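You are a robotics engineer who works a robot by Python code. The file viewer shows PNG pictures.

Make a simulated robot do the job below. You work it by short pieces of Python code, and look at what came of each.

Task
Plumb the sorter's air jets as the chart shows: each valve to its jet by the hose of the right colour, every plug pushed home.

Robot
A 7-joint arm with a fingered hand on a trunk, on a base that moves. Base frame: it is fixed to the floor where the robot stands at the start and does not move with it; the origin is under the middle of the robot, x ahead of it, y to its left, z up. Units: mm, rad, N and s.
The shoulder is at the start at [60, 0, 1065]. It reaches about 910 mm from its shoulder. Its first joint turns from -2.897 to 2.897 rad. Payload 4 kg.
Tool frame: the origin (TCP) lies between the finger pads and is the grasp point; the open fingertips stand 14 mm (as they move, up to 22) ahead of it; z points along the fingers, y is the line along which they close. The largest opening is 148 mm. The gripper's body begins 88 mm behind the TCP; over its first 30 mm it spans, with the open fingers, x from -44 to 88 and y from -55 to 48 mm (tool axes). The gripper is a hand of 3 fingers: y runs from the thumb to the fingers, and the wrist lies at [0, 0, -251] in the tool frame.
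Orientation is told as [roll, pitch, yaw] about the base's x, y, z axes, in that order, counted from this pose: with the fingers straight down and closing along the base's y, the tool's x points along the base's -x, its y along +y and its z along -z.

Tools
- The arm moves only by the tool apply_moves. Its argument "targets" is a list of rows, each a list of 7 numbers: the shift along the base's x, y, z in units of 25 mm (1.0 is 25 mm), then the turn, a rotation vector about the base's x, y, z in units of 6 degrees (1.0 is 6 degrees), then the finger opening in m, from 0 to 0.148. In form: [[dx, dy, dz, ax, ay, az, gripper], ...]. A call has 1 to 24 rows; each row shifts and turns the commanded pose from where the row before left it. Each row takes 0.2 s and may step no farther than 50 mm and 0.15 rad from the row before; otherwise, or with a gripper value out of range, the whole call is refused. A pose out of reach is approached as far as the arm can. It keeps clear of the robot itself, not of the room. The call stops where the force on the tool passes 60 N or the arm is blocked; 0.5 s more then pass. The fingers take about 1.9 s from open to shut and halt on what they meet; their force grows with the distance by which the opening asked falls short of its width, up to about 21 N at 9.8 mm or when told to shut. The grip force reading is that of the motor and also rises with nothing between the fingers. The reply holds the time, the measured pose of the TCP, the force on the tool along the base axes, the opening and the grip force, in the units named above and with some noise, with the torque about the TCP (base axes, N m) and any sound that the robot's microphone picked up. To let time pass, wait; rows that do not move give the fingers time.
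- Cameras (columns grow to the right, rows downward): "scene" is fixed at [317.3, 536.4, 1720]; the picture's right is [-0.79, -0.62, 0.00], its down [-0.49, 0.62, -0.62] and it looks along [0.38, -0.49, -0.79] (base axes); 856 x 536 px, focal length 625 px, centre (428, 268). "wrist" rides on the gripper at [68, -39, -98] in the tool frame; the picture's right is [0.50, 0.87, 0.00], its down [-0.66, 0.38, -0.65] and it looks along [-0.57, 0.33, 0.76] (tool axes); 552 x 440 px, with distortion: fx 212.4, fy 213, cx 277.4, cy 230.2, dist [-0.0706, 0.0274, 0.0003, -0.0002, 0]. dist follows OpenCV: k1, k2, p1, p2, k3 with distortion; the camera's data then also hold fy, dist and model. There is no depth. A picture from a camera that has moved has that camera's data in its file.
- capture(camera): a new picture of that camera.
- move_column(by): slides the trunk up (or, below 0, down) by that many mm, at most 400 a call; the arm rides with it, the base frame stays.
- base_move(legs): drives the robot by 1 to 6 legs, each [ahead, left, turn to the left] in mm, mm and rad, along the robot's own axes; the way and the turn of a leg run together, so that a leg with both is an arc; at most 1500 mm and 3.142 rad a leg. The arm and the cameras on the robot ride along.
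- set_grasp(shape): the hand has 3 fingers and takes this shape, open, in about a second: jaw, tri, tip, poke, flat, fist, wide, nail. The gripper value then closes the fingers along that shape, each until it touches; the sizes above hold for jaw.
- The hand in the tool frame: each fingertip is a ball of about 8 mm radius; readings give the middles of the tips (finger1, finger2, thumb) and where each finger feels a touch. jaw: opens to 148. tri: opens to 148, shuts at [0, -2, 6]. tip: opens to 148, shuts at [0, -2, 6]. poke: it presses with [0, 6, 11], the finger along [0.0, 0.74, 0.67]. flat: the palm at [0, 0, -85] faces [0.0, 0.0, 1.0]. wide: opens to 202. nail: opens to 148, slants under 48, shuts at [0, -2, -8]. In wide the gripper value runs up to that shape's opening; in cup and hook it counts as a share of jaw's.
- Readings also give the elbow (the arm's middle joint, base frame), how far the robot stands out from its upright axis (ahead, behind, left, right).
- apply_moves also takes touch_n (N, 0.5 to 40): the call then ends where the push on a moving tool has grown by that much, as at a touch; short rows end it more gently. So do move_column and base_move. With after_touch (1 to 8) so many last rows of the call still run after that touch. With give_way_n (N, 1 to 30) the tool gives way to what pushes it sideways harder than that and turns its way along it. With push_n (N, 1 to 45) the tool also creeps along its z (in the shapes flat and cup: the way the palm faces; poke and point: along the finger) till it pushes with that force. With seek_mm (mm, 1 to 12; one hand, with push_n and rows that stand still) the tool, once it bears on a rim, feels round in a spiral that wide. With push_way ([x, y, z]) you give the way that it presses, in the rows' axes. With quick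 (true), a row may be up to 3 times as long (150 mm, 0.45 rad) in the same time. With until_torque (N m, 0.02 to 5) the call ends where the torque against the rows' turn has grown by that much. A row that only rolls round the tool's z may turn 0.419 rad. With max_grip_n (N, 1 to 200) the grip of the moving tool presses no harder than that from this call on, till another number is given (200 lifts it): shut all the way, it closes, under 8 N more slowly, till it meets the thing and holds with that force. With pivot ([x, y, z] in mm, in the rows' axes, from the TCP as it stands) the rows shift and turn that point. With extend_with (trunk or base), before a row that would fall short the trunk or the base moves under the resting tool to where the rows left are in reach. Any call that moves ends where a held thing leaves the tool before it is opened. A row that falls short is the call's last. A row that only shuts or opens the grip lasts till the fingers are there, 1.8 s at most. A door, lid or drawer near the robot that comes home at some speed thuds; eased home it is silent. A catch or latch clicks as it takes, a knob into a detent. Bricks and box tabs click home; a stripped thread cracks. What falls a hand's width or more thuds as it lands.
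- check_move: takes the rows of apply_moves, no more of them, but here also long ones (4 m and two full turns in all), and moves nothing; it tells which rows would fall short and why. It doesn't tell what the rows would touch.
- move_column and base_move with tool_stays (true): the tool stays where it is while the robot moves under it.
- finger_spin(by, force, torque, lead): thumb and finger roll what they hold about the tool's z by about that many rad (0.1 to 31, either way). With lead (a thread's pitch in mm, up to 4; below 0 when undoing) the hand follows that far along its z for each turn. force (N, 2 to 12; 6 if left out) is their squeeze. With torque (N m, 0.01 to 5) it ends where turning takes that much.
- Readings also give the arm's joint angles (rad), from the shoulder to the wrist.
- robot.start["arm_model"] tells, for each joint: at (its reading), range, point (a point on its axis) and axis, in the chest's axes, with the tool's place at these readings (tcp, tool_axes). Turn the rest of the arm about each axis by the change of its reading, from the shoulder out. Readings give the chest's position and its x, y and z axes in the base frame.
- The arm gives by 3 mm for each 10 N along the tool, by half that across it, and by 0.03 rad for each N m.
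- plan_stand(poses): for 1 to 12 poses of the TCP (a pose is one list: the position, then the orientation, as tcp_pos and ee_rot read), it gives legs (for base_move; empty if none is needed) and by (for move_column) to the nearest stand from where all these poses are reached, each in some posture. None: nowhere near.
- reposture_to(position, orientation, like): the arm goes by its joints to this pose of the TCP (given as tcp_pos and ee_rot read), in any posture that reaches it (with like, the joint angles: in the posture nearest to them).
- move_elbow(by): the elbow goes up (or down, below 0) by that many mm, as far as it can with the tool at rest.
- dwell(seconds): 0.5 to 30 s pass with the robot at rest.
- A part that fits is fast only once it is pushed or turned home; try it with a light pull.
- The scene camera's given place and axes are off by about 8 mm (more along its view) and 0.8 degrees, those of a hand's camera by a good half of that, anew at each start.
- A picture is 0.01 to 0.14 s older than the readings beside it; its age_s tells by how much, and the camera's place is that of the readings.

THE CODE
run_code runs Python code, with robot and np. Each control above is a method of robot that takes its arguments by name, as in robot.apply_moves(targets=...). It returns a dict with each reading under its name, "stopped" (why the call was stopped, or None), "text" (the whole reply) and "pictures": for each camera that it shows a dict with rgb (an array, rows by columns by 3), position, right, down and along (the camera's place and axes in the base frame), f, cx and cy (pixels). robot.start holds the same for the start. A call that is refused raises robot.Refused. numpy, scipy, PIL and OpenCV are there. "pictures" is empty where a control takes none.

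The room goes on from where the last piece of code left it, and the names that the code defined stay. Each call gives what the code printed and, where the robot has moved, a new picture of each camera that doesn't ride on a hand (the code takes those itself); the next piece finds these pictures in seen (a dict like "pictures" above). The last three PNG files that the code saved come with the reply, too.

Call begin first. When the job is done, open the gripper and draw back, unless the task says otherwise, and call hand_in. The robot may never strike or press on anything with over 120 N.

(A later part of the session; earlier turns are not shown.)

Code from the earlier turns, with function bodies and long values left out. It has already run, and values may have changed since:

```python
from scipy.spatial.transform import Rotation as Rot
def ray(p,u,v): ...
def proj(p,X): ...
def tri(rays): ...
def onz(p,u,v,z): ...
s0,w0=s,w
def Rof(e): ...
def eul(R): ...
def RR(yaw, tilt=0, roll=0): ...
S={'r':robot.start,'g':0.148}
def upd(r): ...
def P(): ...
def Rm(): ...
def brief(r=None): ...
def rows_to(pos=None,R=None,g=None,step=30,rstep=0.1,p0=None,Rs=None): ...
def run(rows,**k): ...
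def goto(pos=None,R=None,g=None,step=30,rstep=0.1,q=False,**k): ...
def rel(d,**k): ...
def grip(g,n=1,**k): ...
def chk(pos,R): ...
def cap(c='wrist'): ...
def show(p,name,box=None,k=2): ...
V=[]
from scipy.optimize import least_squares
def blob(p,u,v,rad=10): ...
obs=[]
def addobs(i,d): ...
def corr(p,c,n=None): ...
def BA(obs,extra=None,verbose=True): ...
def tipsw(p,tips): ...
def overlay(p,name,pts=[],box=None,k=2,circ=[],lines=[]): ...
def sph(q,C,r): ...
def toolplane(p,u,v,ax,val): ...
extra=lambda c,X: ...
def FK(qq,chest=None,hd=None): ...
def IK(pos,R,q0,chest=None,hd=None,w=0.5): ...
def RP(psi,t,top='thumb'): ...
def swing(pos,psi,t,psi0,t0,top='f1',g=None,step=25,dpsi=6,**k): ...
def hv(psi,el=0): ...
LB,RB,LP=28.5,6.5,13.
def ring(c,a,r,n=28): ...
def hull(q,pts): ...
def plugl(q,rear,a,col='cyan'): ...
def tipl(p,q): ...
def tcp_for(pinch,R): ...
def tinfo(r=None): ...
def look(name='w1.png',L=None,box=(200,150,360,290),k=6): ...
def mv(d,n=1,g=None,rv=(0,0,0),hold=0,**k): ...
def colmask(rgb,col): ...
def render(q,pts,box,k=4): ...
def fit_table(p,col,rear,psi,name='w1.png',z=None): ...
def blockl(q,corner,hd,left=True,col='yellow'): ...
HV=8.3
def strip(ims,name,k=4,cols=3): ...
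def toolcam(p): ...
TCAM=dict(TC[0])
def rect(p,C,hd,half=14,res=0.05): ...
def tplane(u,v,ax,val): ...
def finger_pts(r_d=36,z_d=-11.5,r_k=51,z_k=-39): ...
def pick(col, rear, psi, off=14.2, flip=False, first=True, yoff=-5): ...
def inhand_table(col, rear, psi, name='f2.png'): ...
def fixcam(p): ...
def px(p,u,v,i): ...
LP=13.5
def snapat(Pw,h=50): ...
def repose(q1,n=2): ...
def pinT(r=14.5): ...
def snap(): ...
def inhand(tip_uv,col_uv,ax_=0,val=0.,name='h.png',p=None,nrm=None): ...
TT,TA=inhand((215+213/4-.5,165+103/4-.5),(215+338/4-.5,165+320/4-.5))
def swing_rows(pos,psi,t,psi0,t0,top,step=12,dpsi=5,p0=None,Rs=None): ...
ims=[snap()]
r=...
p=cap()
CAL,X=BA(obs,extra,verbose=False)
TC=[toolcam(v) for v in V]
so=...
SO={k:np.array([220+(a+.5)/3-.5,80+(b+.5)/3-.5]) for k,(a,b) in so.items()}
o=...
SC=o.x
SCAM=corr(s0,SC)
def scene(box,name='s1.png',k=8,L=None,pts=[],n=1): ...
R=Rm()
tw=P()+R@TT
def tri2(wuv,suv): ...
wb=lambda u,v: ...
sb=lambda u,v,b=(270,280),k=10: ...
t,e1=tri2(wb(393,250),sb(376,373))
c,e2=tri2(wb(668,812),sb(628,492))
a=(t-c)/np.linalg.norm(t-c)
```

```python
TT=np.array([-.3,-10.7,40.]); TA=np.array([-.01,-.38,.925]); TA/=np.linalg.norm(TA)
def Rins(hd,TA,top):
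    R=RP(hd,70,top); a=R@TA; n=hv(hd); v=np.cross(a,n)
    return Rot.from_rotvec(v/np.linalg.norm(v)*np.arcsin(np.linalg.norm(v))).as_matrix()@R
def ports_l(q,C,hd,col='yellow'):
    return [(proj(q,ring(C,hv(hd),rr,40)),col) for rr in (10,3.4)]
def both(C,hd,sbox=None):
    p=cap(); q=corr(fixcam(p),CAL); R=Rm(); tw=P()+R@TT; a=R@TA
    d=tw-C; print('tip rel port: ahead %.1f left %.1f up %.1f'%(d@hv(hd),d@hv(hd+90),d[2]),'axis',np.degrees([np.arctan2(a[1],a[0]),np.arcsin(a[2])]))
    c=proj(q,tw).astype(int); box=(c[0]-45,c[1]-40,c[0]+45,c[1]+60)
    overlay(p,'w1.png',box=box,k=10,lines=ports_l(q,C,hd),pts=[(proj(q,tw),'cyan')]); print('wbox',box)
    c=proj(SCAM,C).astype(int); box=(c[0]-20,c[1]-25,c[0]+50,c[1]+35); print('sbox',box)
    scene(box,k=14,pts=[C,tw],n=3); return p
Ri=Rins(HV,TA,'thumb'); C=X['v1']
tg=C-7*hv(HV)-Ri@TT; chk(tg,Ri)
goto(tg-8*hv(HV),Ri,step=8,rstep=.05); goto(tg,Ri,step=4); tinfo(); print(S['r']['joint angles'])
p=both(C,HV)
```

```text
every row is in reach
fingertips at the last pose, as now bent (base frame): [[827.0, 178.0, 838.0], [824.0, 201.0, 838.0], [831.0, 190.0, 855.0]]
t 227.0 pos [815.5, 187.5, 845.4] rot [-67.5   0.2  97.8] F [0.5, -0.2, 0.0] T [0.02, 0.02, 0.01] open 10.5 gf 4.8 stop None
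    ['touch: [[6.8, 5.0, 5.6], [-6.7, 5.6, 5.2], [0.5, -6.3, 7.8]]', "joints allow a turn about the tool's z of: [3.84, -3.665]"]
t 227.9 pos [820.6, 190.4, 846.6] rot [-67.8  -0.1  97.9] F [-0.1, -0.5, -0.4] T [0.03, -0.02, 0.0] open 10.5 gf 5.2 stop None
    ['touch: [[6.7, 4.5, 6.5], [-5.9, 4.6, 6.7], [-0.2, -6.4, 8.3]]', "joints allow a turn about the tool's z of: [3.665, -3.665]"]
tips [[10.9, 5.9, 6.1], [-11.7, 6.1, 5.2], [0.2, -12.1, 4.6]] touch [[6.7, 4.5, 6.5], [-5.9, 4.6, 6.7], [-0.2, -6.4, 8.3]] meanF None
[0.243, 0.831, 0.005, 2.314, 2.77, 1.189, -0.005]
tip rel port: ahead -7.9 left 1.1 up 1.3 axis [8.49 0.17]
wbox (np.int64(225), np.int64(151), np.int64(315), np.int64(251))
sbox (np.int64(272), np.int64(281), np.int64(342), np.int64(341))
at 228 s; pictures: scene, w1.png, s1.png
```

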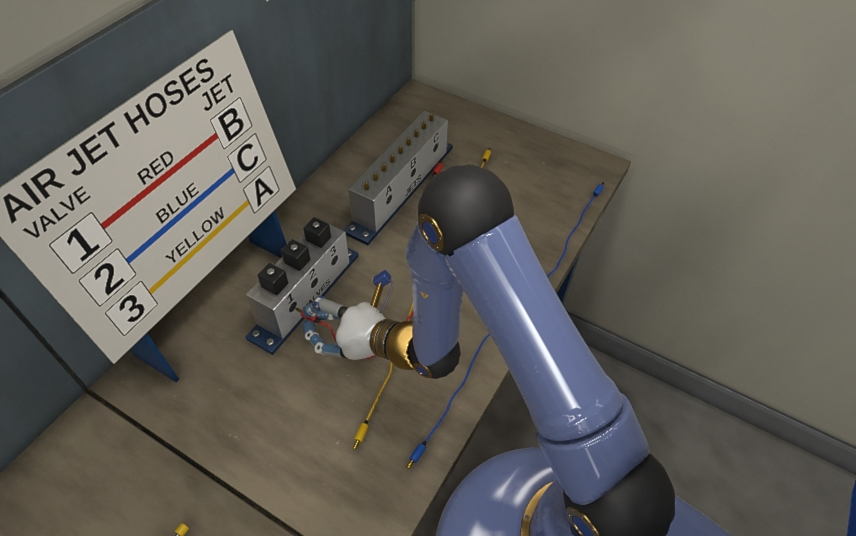

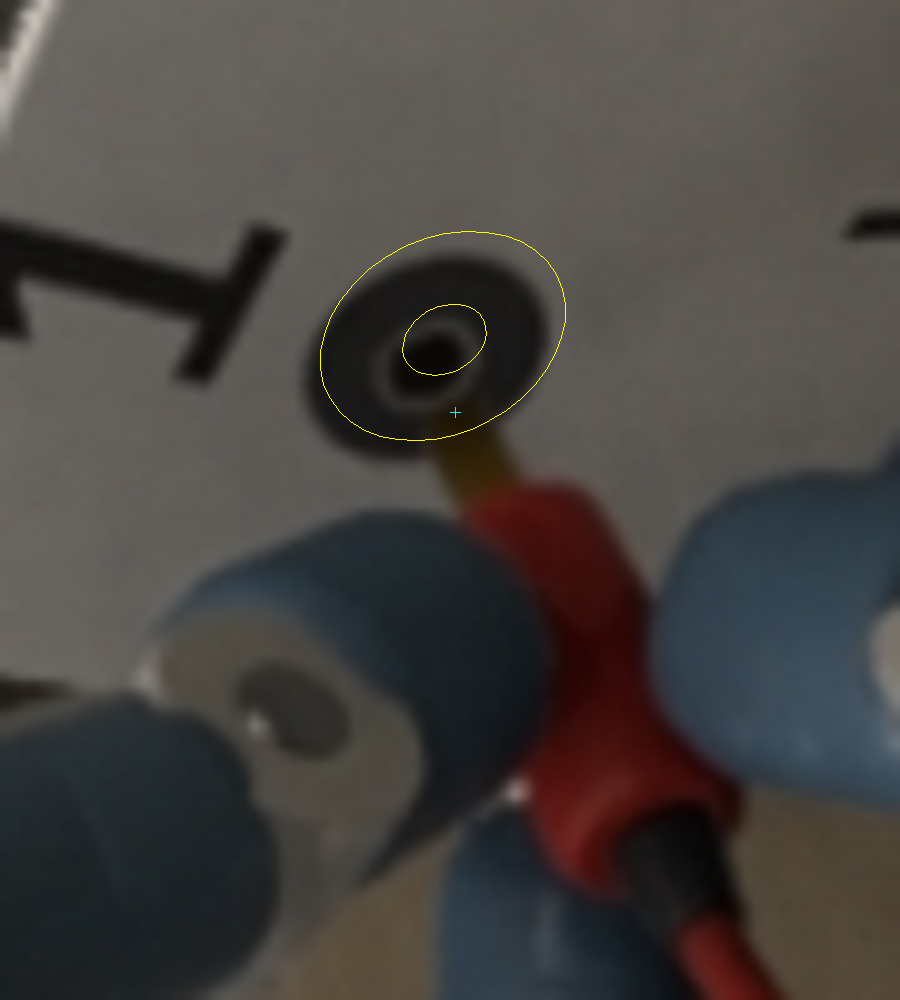

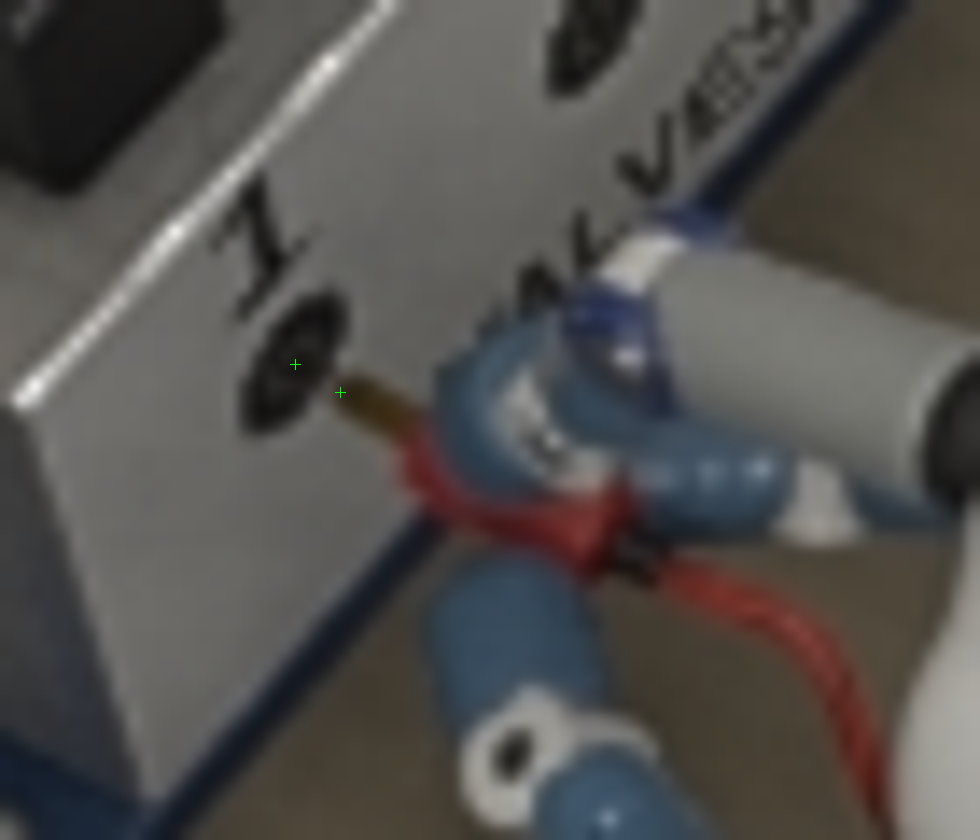

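```python
def relpos(p,C,hd,wp,wt,sp,st):
    q=corr(fixcam(p),CAL); rays=[]
    for cam,a,b in((q,wp,wt),(SCAM,sp,st)):
        o,d=ray(cam,*a); sh=C-(o+d*((C-o)@d)); o2,d2=ray(cam,*b); rays.append((o2+sh,d2))
    Xw,res=tri([rays[0]]*3+[rays[1]]); d=Xw-C
    out=np.array([d@hv(hd),d@hv(hd+90),d[2]]); print('tip rel port (ahead,left,up)',out,res); return out
wb=lambda u,v,b,k=10:(b[0]+u/k-.5,b[1]+v/k-.5)
o=relpos(p,C,HV,wb(427,361,(225,151)),wb(455,412,(225,151)),wb(294,364,(272,281),14),wb(342,387,(272,281),14))
```

```text
tip rel port (ahead,left,up) [-6.9  -0.42  0.14] [0.1, 0.1, 0.1, 0.2]
at 228 s; pictures: none, as the robot has not moved
```

```python
mv(0.4*hv(HV+90)+5*hv(HV),3)
mv(9*hv(HV),9,hold=2,touch_n=3)
p=both(C,HV)
```

```text
t 228.7 pos [826.0, 191.3, 844.5] rot [-68.   -0.1  97.9] F [-0.1, -0.4, 0.0] T [0.0, 0.0, 0.04] open 10.5 gf 5.1 stop None
    ['touch: [[6.6, 4.7, 6.1], [-6.3, 5.0, 5.7], [-0.4, -5.7, 7.2]]', "joints allow a turn about the tool's z of: [3.665, -3.665]"]
tips [[10.9, 5.9, 6.1], [-11.7, 6.1, 5.2], [0.2, -12.1, 4.6]] touch [[6.6, 4.7, 6.1], [-6.3, 5.0, 5.7], [-0.4, -5.7, 7.2]] meanF None
t 230.4 pos [827.5, 192.2, 846.3] rot [-67.8  -0.1  97.9] F [-1.3, -0.2, 0.3] T [-0.02, 0.04, 0.03] open 8.5 gf 5.4 stop stopped in row 6: the force on the tool changed by as much as was asked; the commanded pose now lies on the row's line, as far along as the tool got
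    ['touch: [[7.3, 4.4, 6.2], [-6.8, 5.9, 5.9], [-0.2, -4.5, 7.1]]', "joints allow a turn about the tool's z of: [3.665, -3.665]", "stopped in row 6: the force on the tool changed by as much as was asked; the commanded pose now lies on the row's line, as far along as the tool got"]
tips [[11.8, 7.1, 6.5], [-10.8, 7.0, 5.3], [0.0, -11.2, 5.9]] touch [[7.3, 4.4, 6.2], [-6.8, 5.9, 5.9], [-0.2, -4.5, 7.1]] meanF None
tip rel port: ahead -0.8 left 1.9 up 1.0 axis [8.49 0.17]
wbox (np.int64(225), np.int64(151), np.int64(315), np.int64(251))
sbox (np.int64(272), np.int64(281), np.int64(342), np.int64(341))
at 230 s; pictures: scene, w1.png, s1.png
```

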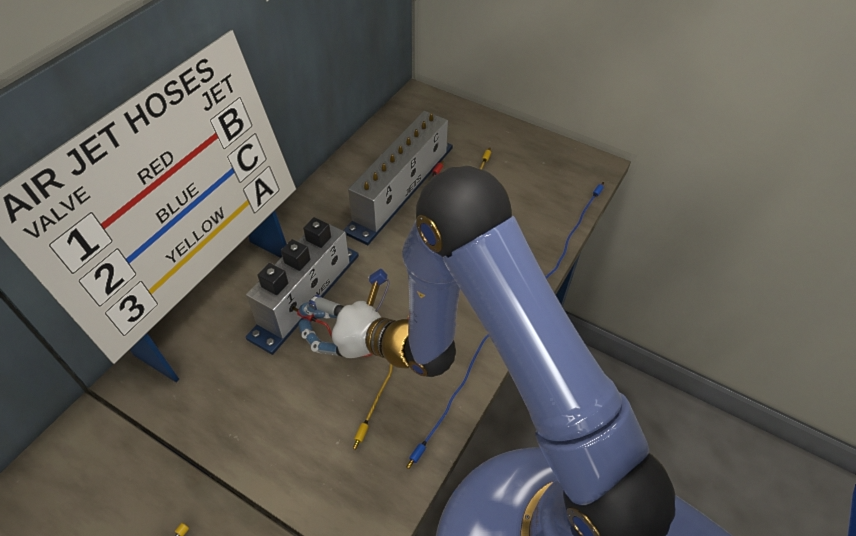

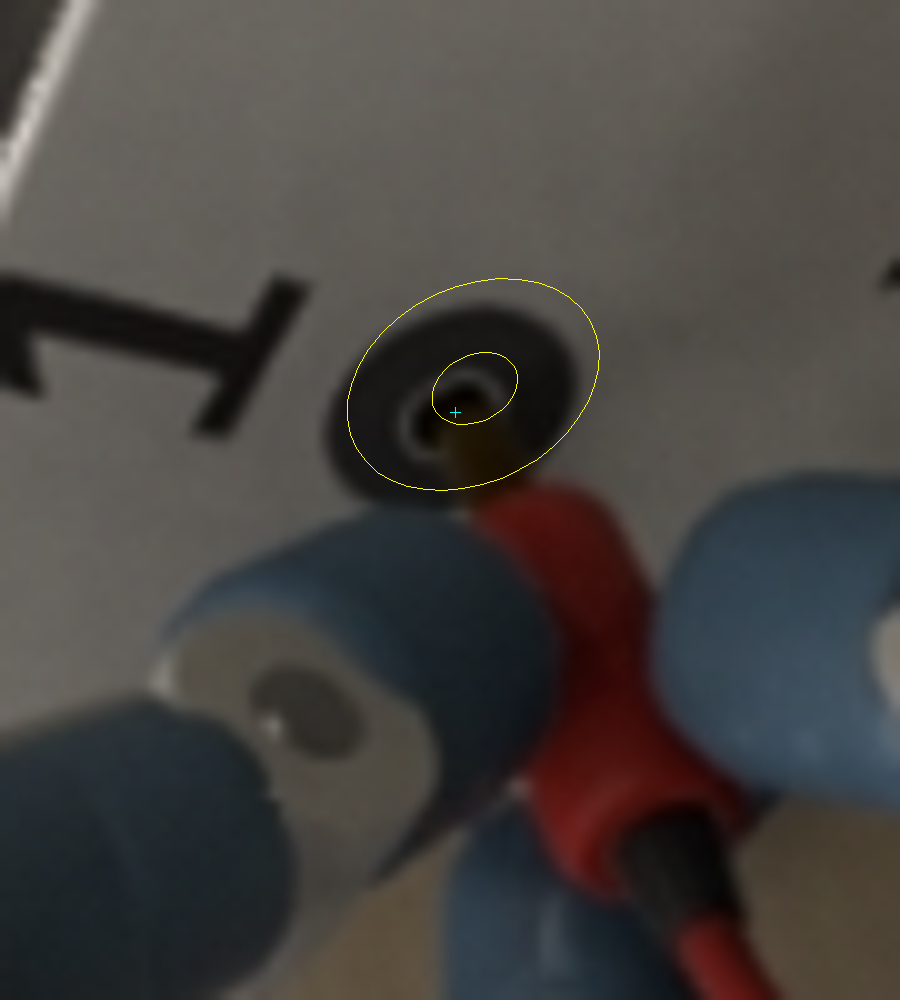

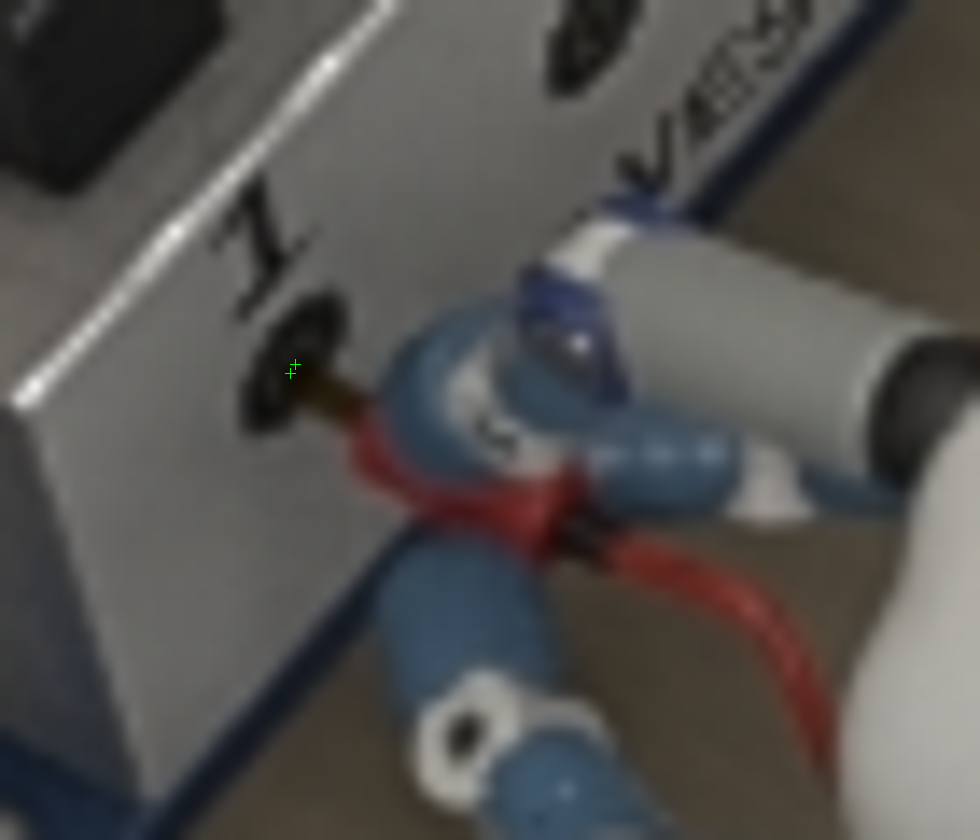

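```python
mv(-1.5*hv(HV),1)
mv(-1.0*hv(HV+90)+[0,0,.7],1,hold=1)
mv(8*hv(HV),8,hold=2,touch_n=3)
p=both(C,HV)
```

```text
t 231.1 pos [827.2, 190.7, 845.4] rot [-67.8   0.   97.9] F [0.4, 0.1, 0.2] T [0.0, -0.02, 0.02] open 8.5 gf 4.9 stop None
    ['touch: [[7.1, 5.8, 6.9], [-5.7, 6.4, 6.0], [-0.2, -5.8, 8.3]]', "joints allow a turn about the tool's z of: [3.665, -3.665]"]
tips [[11.8, 7.1, 6.5], [-10.8, 7.0, 5.3], [0.0, -11.2, 5.9]] touch [[7.1, 5.8, 6.9], [-5.7, 6.4, 6.0], [-0.2, -5.8, 8.3]] meanF None
t 231.7 pos [827.5, 191.5, 846.3] rot [-67.8  -0.1  97.9] F [-0.2, -1.0, -0.3] T [0.02, 0.02, -0.01] open 8.5 gf 4.7 stop None
    ['touch: [[7.1, 5.9, 6.2], [-5.8, 5.9, 6.6], [0.0, -4.7, 8.0]]', "joints allow a turn about the tool's z of: [3.665, -3.665]"]
tips [[11.8, 7.1, 6.5], [-10.8, 7.0, 5.3], [0.0, -11.2, 5.9]] touch [[7.1, 5.9, 6.2], [-5.8, 5.9, 6.6], [0.0, -4.7, 8.0]] meanF None
t 233.7 pos [832.1, 192.0, 846.9] rot [-68.   -0.1  97.9] F [-0.5, 0.1, 0.0] T [-0.04, 0.03, 0.01] open 8.6 gf 5.1 stop stopped in row 8: the force on the tool changed by as much as was asked; the commanded pose now lies on the row's line, as far along as the tool got
    ['touch: [[7.0, 6.2, 5.9], [-6.2, 5.4, 6.3], [0.5, -5.1, 7.9]]', "joints allow a turn about the tool's z of: [3.665, -3.665]", "stopped in row 8: the force on the tool changed by as much as was asked; the commanded pose now lies on the row's line, as far along as the tool got"]
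tips [[11.8, 7.1, 6.5], [-10.8, 7.0, 5.3], [0.0, -11.2, 5.9]] touch [[7.0, 6.2, 5.9], [-6.2, 5.4, 6.3], [0.5, -5.1, 7.9]] meanF None
tip rel port: ahead 3.7 left 1.0 up 1.7 axis [8.49 0.29]
wbox (np.int64(225), np.int64(151), np.int64(315), np.int64(251))
sbox (np.int64(272), np.int64(281), np.int64(342), np.int64(341))
at 234 s; pictures: scene, w1.png, s1.png
```

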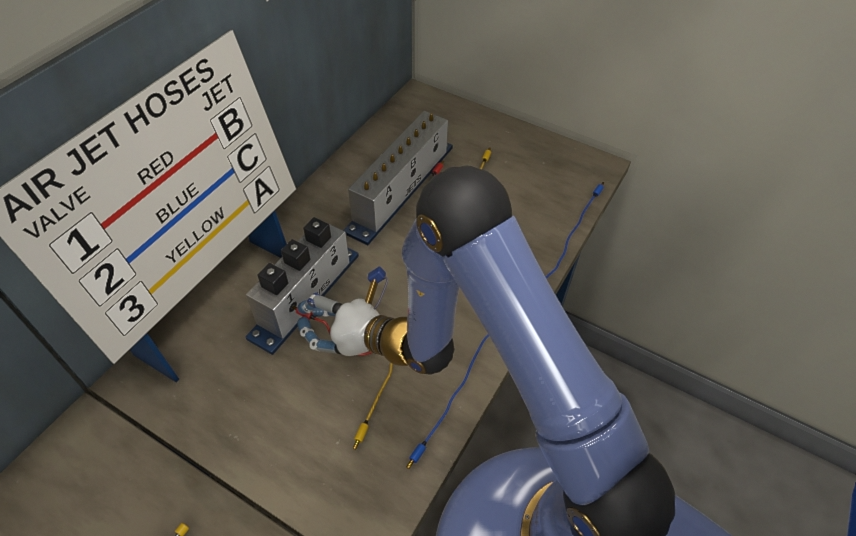

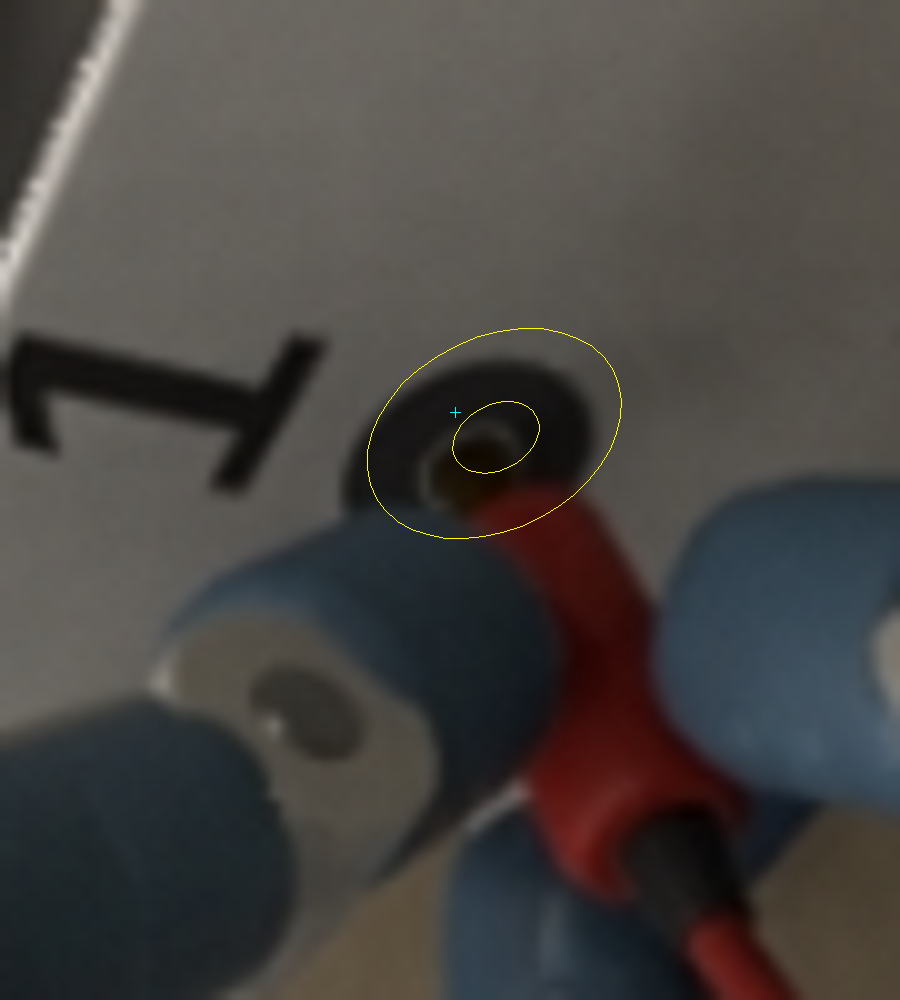

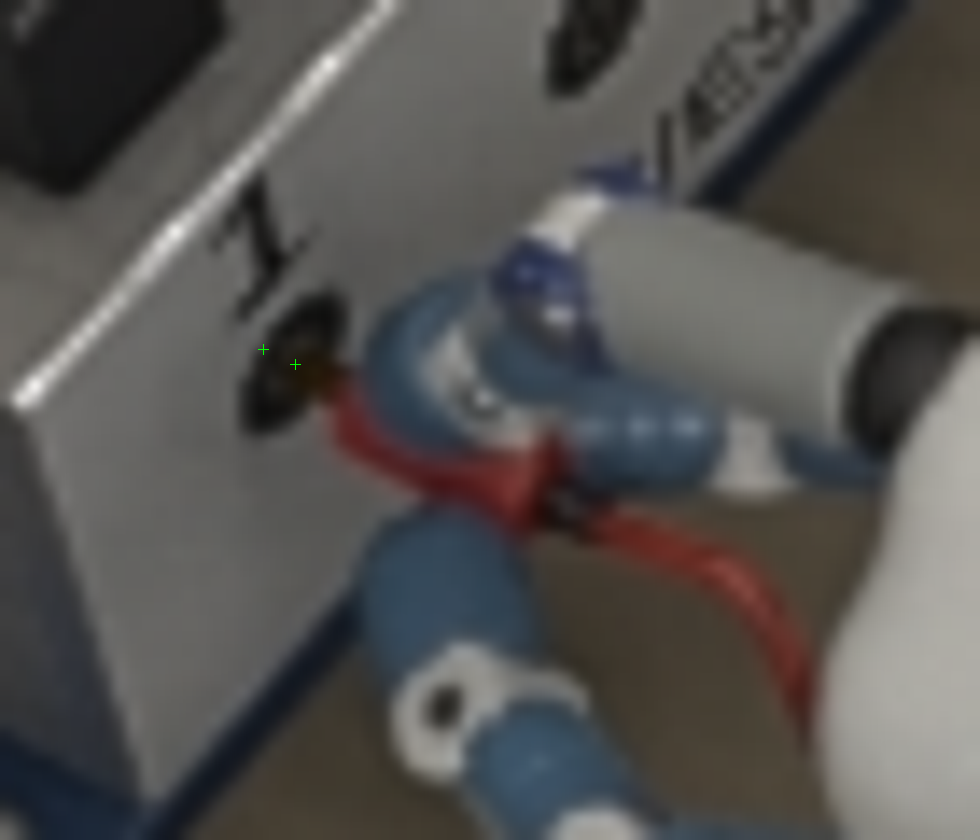

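```python
def pushlog(hd,n,step=1.5,lim=14,side=True):
    ims=[]
    for i in range(n):
        r=run([[*map(float,step*hv(hd)/25),0,0,0,S['g']]]+[[0,0,0,0,0,0,S['g']]]*3)
        F=np.array(r.get('mean force',r['wrist_force'])); f=np.array([-F@hv(hd),F@hv(hd+90),F[2]])
        snd=[l for l in r['text'].split('\n') if 'sound' in l or 'click' in l]
        print(i,'depth %.1f'%((P()+Rm()@TT-C)@hv(hd)),'push,left,up',f,'open',r['opening'],'gf',r['grasp_force'],snd,r['stopped'])
        ims.append(cap()['rgb'][165:265,230:320])
        if r['stopped'] or f[0]>lim or snd: break
    strip(ims,'w2.png',k=4,cols=4); return r
r=run([[0,0,0,0,0,0,0.]]*3,max_grip_n=12);brief();tinfo()
r=pushlog(HV,8,lim=10)
p=both(C,HV)
```

```text
t 234.7 pos [832.1, 190.7, 846.9] rot [-68.   -0.1  97.9] F [0.9, 0.9, -0.4] T [0.0, -0.01, 0.0] open 9.1 gf 12.5 stop None
    ['mean force: [0.32, 0.4, 0.11]', 'touch: [[6.7, 6.1, 6.0], [-6.7, 5.9, 5.6], [-0.2, -4.8, 7.8]]', "joints allow a turn about the tool's z of: [3.665, -3.665]"]
tips [[11.8, 7.1, 6.5], [-10.8, 7.2, 6.5], [0.6, -11.1, 5.5]] touch [[6.7, 6.1, 6.0], [-6.7, 5.9, 5.6], [-0.2, -4.8, 7.8]] meanF [0.32, 0.4, 0.11]
0 depth 3.2 push,left,up [0.95 0.87 0.34] open 9.5 gf 12.1 [] None
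1 depth 3.5 push,left,up [3.43 1.02 0.23] open 10.0 gf 12.1 [] None
2 depth 5.6 push,left,up [4.2  0.45 0.07] open 9.6 gf 11.6 [] None
3 depth 7.9 push,left,up [ 4.31  0.76 -0.32] open 9.4 gf 11.9 [] None
4 depth 8.3 push,left,up [6.38 1.96 0.25] open 8.8 gf 12.1 [] None
5 depth 9.1 push,left,up [7.52 1.59 0.36] open 8.8 gf 11.5 [] None
6 depth 10.8 push,left,up [10.71  1.56  1.23] open 9.0 gf 12.2 [] None
tip rel port: ahead 10.8 left -1.8 up 3.0 axis [8.43 0.17]
wbox (np.int64(225), np.int64(151), np.int64(315), np.int64(251))
sbox (np.int64(272), np.int64(281), np.int64(342), np.int64(341))
at 242 s; pictures: scene, w2.png, w1.png, s1.png
```

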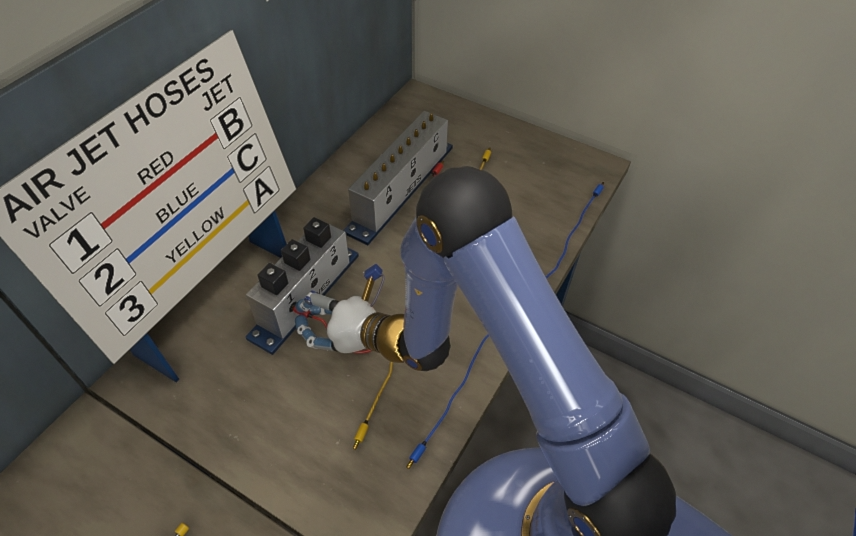

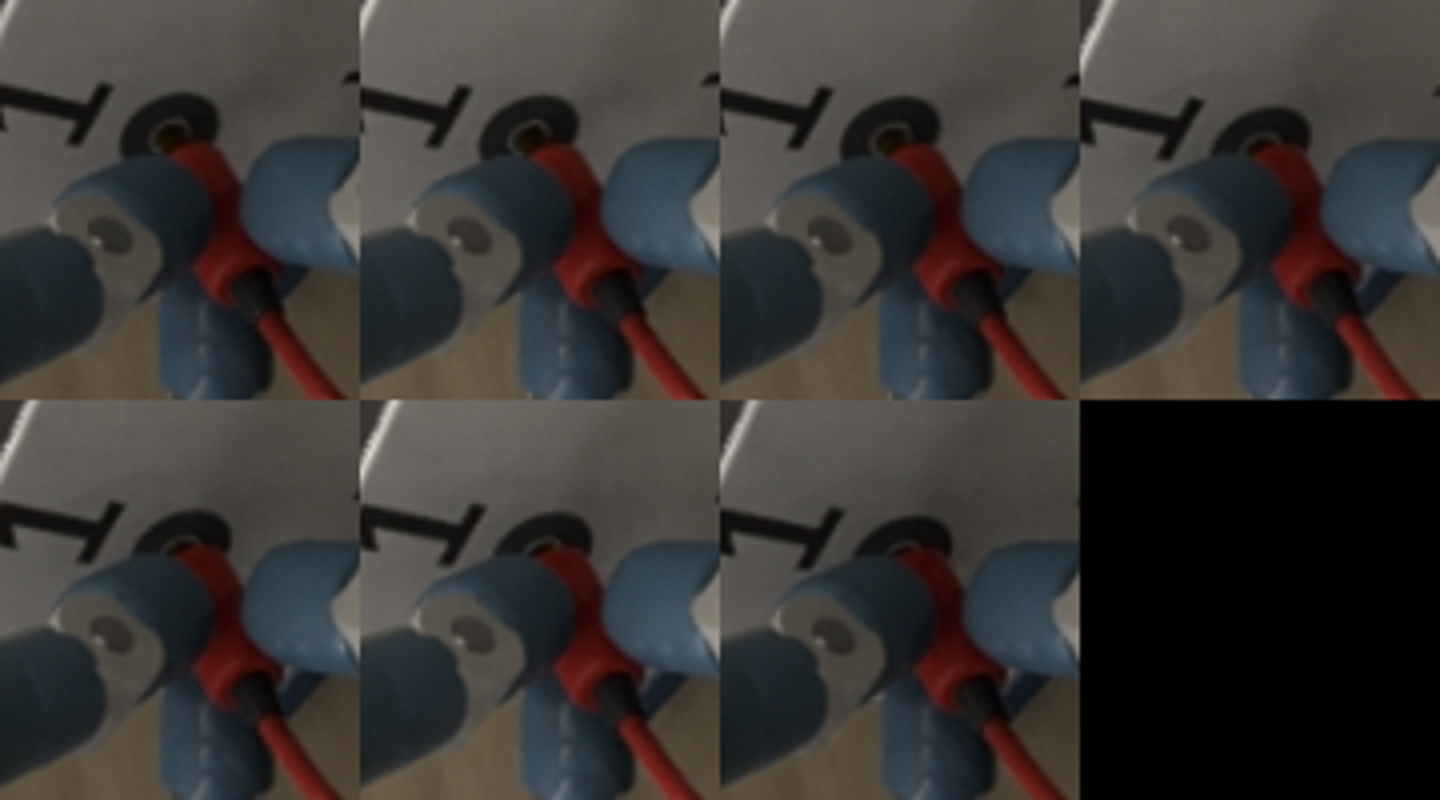

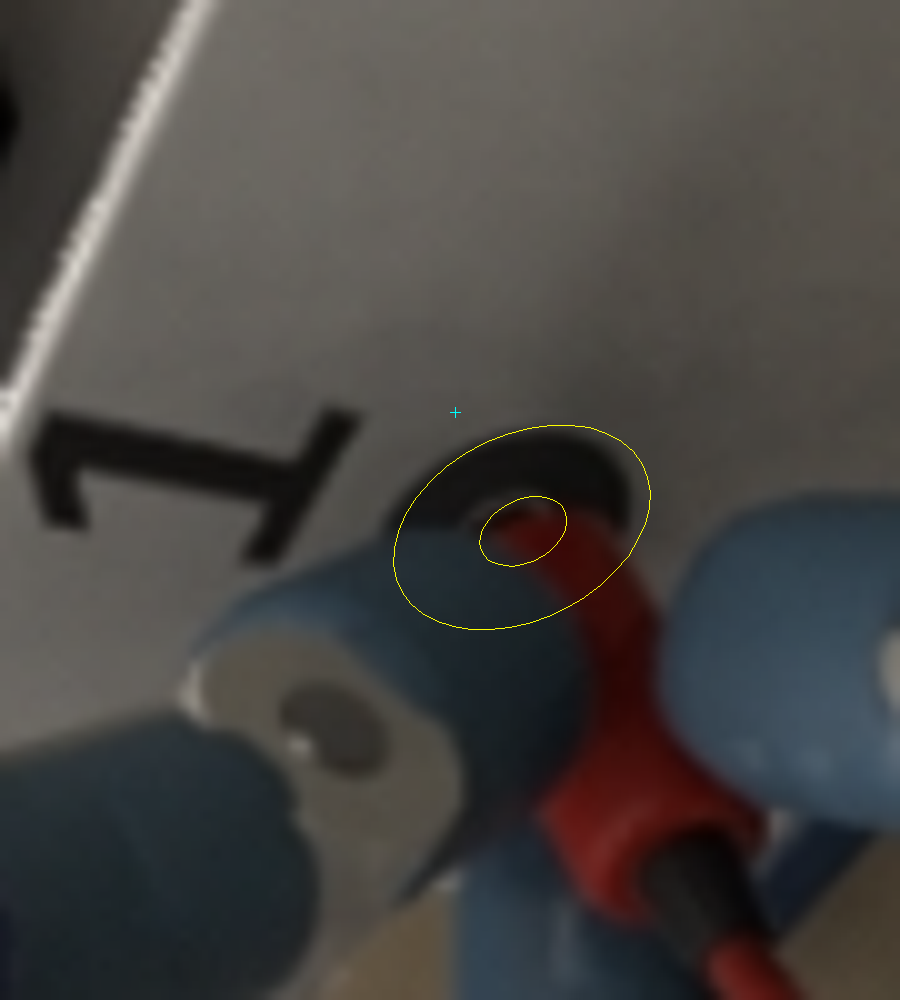

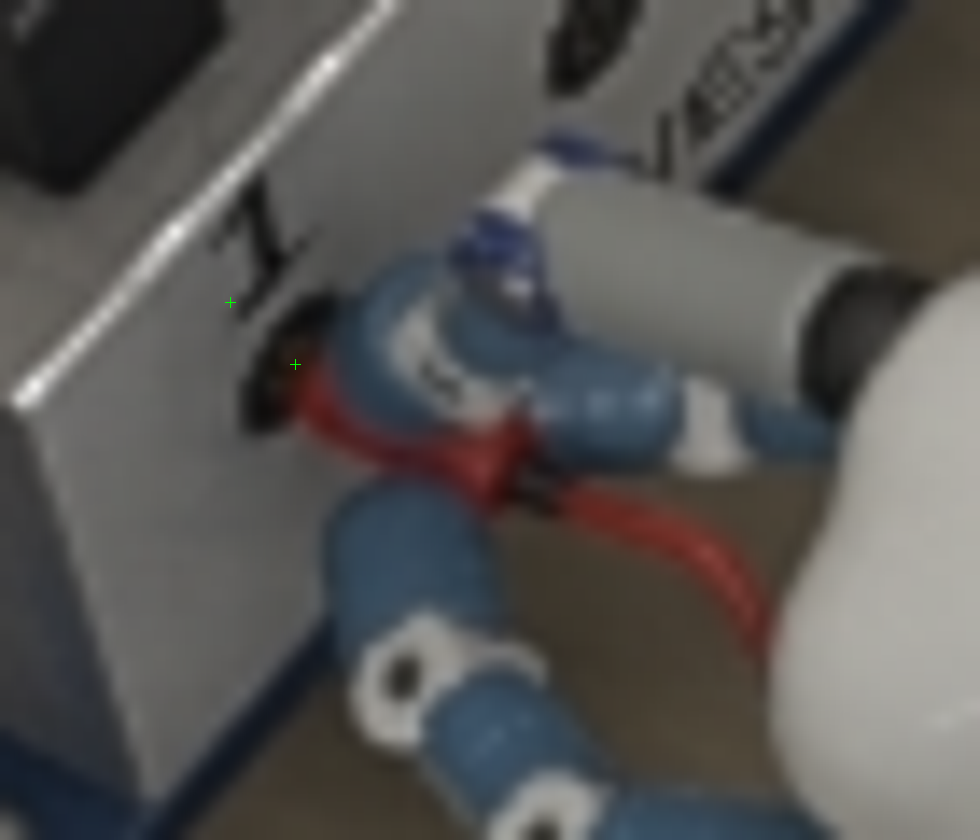

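```python
r=run([[*map(float,.7*hv(HV+90)/25),0,0,0,0.]]+[[0,0,0,0,0,0,0.]]*3,max_grip_n=20);brief();tinfo()
r=pushlog(HV,8,lim=21)
print(r['text'])
p=both(C,HV)
```

```text
t 242.5 pos [838.8, 191.5, 847.5] rot [-67.8  -0.2  97.9] F [-8.4, -1.7, 1.5] T [0.01, 0.02, 0.02] open 9.7 gf 20.3 stop None
    ['mean force: [-9.13, -1.04, 0.98]', 'touch: [[6.3, 7.1, 5.2], [-6.2, 5.3, 5.5], [0.1, -4.5, 5.7]]', "joints allow a turn about the tool's z of: [3.665, -3.665]"]
tips [[10.3, 6.5, 6.1], [-10.7, 7.7, 5.2], [0.8, -9.2, 4.9]] touch [[6.3, 7.1, 5.2], [-6.2, 5.3, 5.5], [0.1, -4.5, 5.7]] meanF [-9.13, -1.04, 0.98]
0 depth 10.6 push,left,up [11.49  0.06  1.2 ] open 9.7 gf 19.8 [] None
1 depth 12.1 push,left,up [12.25  0.23  0.87] open 9.7 gf 20.0 [] None
2 depth 14.8 push,left,up [10.23  0.47  1.97] open 10.0 gf 19.6 [] None
3 depth 15.2 push,left,up [11.46  0.15  2.99] open 9.8 gf 20.3 [] None
4 depth 15.6 push,left,up [15.2   0.41  2.08] open 9.8 gf 19.9 [] None
5 depth 16.4 push,left,up [18.08  1.77  3.05] open 10.6 gf 20.6 [] None
6 depth 16.7 push,left,up [20.74  1.14  2.94] open 11.1 gf 19.9 [] None
7 depth 16.8 push,left,up [21.31  0.71  3.27] open 11.2 gf 20.4 [] None
clock: 249.7
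tcp_pos: [845.2, 193.3, 848.7]
ee_rot: [-1.181, -0.001, 1.707]
wrist_force: [-21.4, -2.4, 2.9]
mean force: [-21.19, -2.37, 3.27]
wrist_torque: [-0.02, 0.09, 0.02]
opening: 11.2
grasp_force: 20.4
shape: jaw
fingertips: [[11.6, 7.3, 5.3], [-11.5, 7.1, 4.4], [0.0, -6.4, 3.4]]
touch: [[6.8, 5.6, 5.3], [-7.3, 6.0, 4.7], [0.5, -2.9, 5.8]]
joint angles: [0.225, 0.838, 0.017, 2.234, 2.789, 1.108, 0.016]
elbow: [558.6, 169.3, 1263.8]
joints allow a turn about the tool's z of: [3.491, -3.665]
trunk travel left (down, up): [-499.0, 91.0]
robot x, y, heading: [228.7, 230.7, 0.004]
stands out: [632.0, 351.0, 326.0, 311.0]
chest position: [228.2, 228.5, 1064.0]
chest axes: [[1.0, 0.003, 0.0019], [-0.003, 1.0, 0.0001], [-0.0019, -0.0001, 1.0]]
tip rel port: ahead 16.8 left 0.3 up 3.3 axis [8.38 0.  ]
wbox (np.int64(225), np.int64(151), np.int64(315), np.int64(251))
sbox (np.int64(272), np.int64(281), np.int64(342), np.int64(341))
at 250 s; pictures: scene, w2.png, w1.png, s1.png
```

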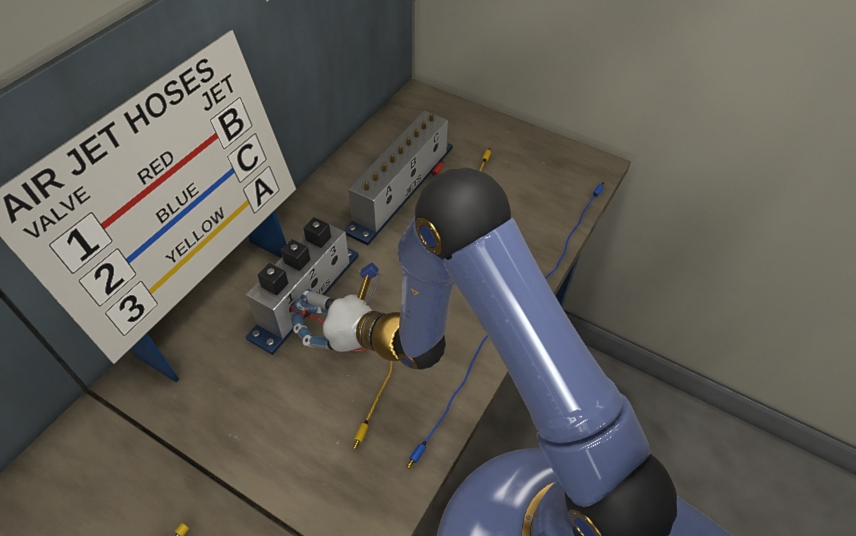

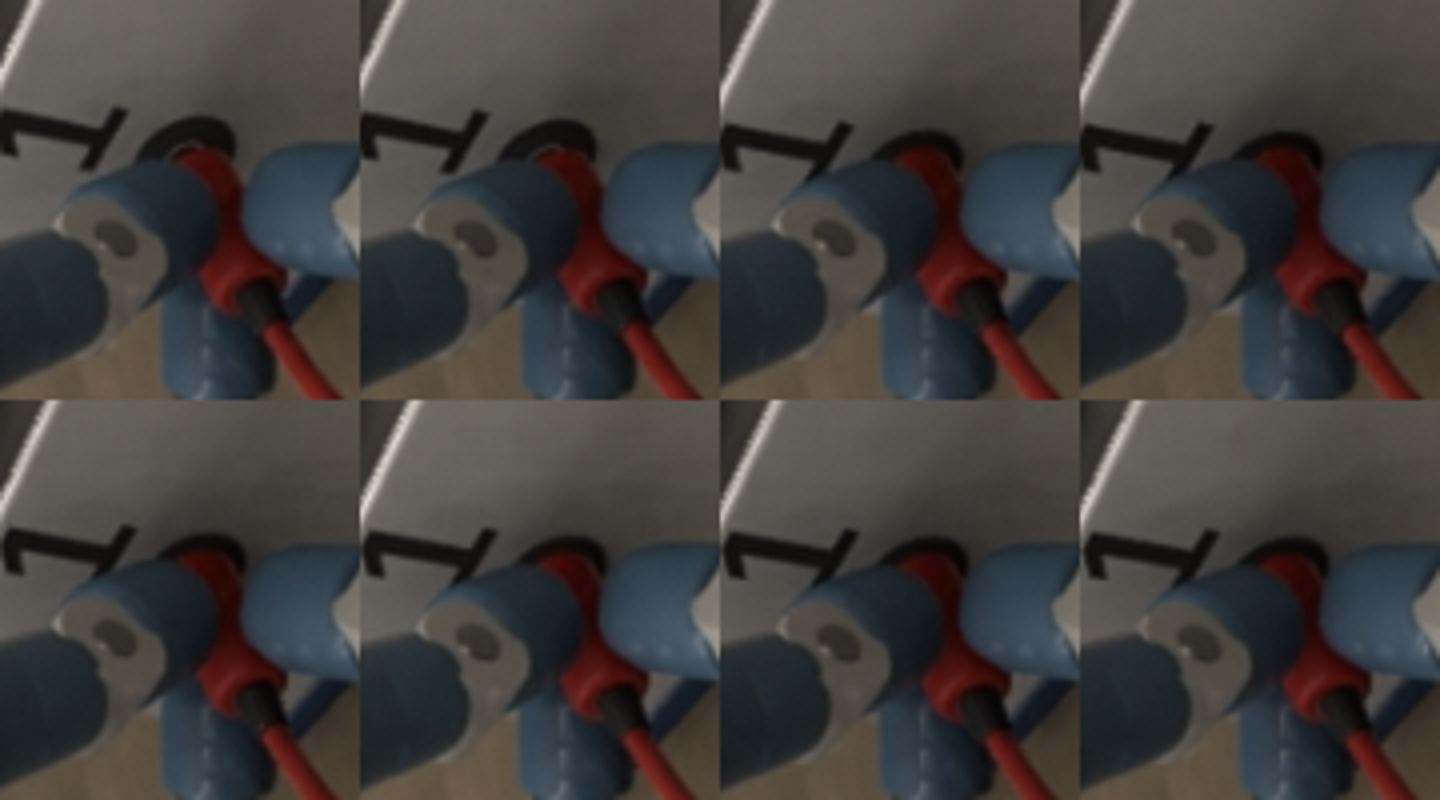

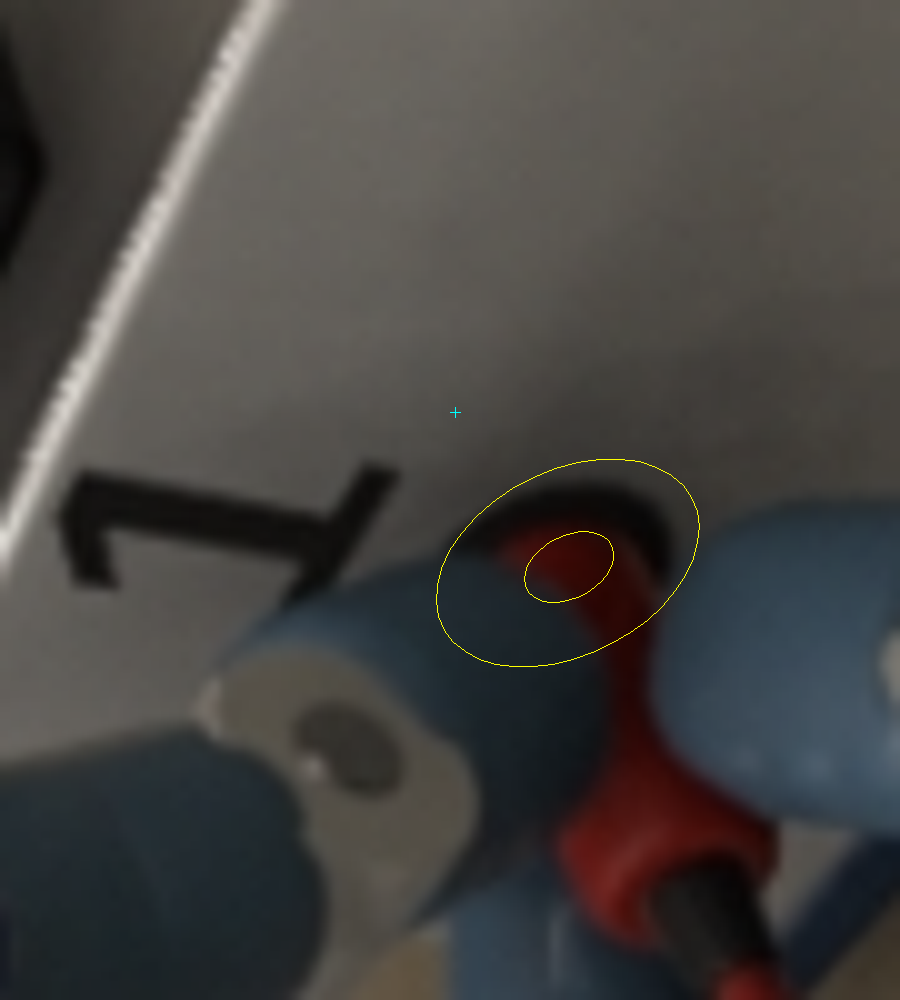

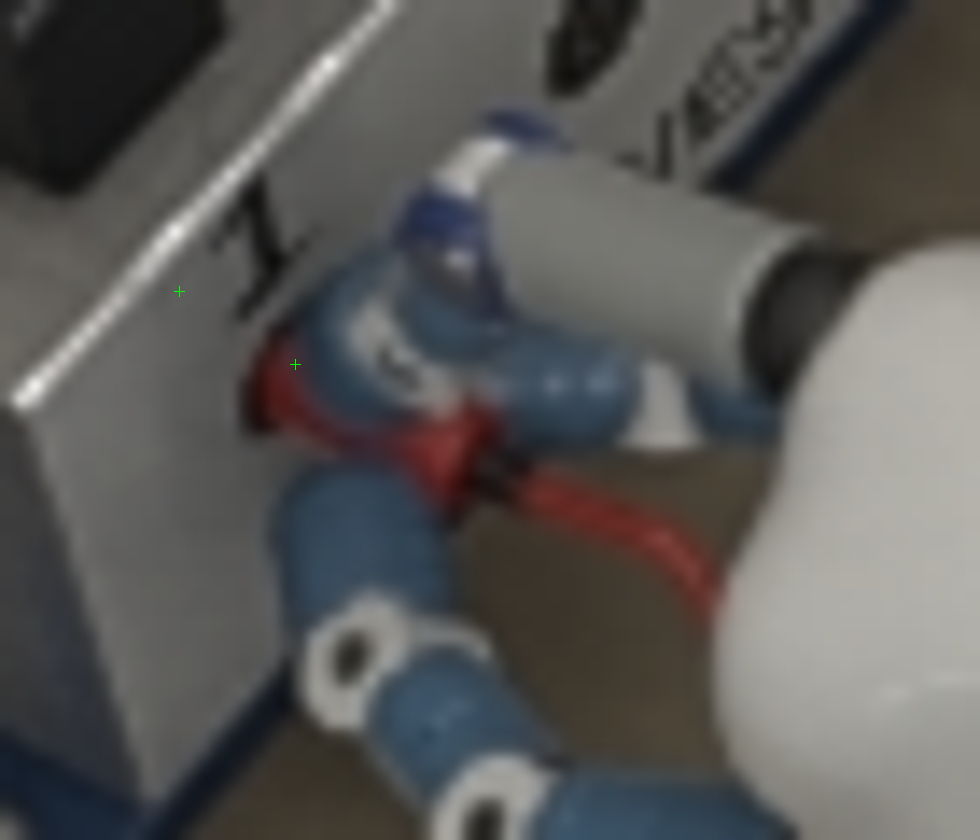

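```python
mv(-6*hv(HV),3,hold=3)
r=run([[0,0,0,0,0,0,.03]]);brief();tinfo()
mv(-25*hv(HV)+[0,0,6],4)
mv(-15*hv(HV)+[0,0,35],4)
look('w1.png',box=(150,60,400,300),k=4,L=lambda q:plugl(q,C-LB*hv(HV),hv(HV)))
scene((260,270,380,370),k=8,n=3,L=plugl(SCAM,C-LB*hv(HV),hv(HV))[:1]);
```

```text
t 251.0 pos [844.4, 193.1, 848.3] rot [-67.8  -0.1  97.7] F [-10.4, 0.2, 1.9] T [0.05, 0.02, 0.0] open 11.2 gf 19.5 stop None
    ['mean force: [-9.89, 0.15, 2.25]', 'touch: [[5.8, 5.4, 5.1], [-7.6, 5.3, 4.1], [0.0, -4.4, 5.5]]', "joints allow a turn about the tool's z of: [3.491, -3.665]"]
tips [[11.6, 7.3, 5.3], [-12.1, 6.7, 5.1], [-0.1, -7.7, 3.1]] touch [[5.8, 5.4, 5.1], [-7.6, 5.3, 4.1], [0.0, -4.4, 5.5]] meanF [-9.89, 0.15, 2.25]
t 253.1 pos [843.5, 190.9, 847.4] rot [-67.9  -0.1  97.9] F [-0.9, 0.2, -0.9] T [-0.03, 0.01, 0.02] open 30.1 gf 0.1 stop None
    ['mean force: [-0.86, -0.03, 0.27]', "joints allow a turn about the tool's z of: [3.665, -3.665]"]
tips [[18.3, 11.7, 5.0], [-20.4, 11.3, 5.8], [0.2, -21.8, 4.3]] touch None meanF [-0.86, -0.03, 0.27]
t 254.3 pos [823.7, 189.9, 851.7] rot [-67.9  -0.1  97.9] F [0.2, -0.3, 0.4] T [-0.03, 0.0, 0.01] open 30.4 gf 0.0 stop None
    ["joints allow a turn about the tool's z of: [3.665, -3.665]"]
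tips [[19.9, 11.2, 6.1], [-20.4, 11.3, 5.8], [0.2, -21.8, 4.3]] touch None meanF None
t 255.6 pos [806.7, 187.0, 889.1] rot [-67.9  -0.1  97.9] F [0.3, 0.4, -0.3] T [0.01, 0.01, -0.04] open 30.4 gf 0.0 stop None
    ["joints allow a turn about the tool's z of: [3.491, -4.014]"]
tips [[19.9, 11.2, 6.1], [-20.4, 11.3, 5.8], [0.2, -21.8, 4.3]] touch None meanF None
at 256 s; pictures: scene, w1.png, s1.png
```

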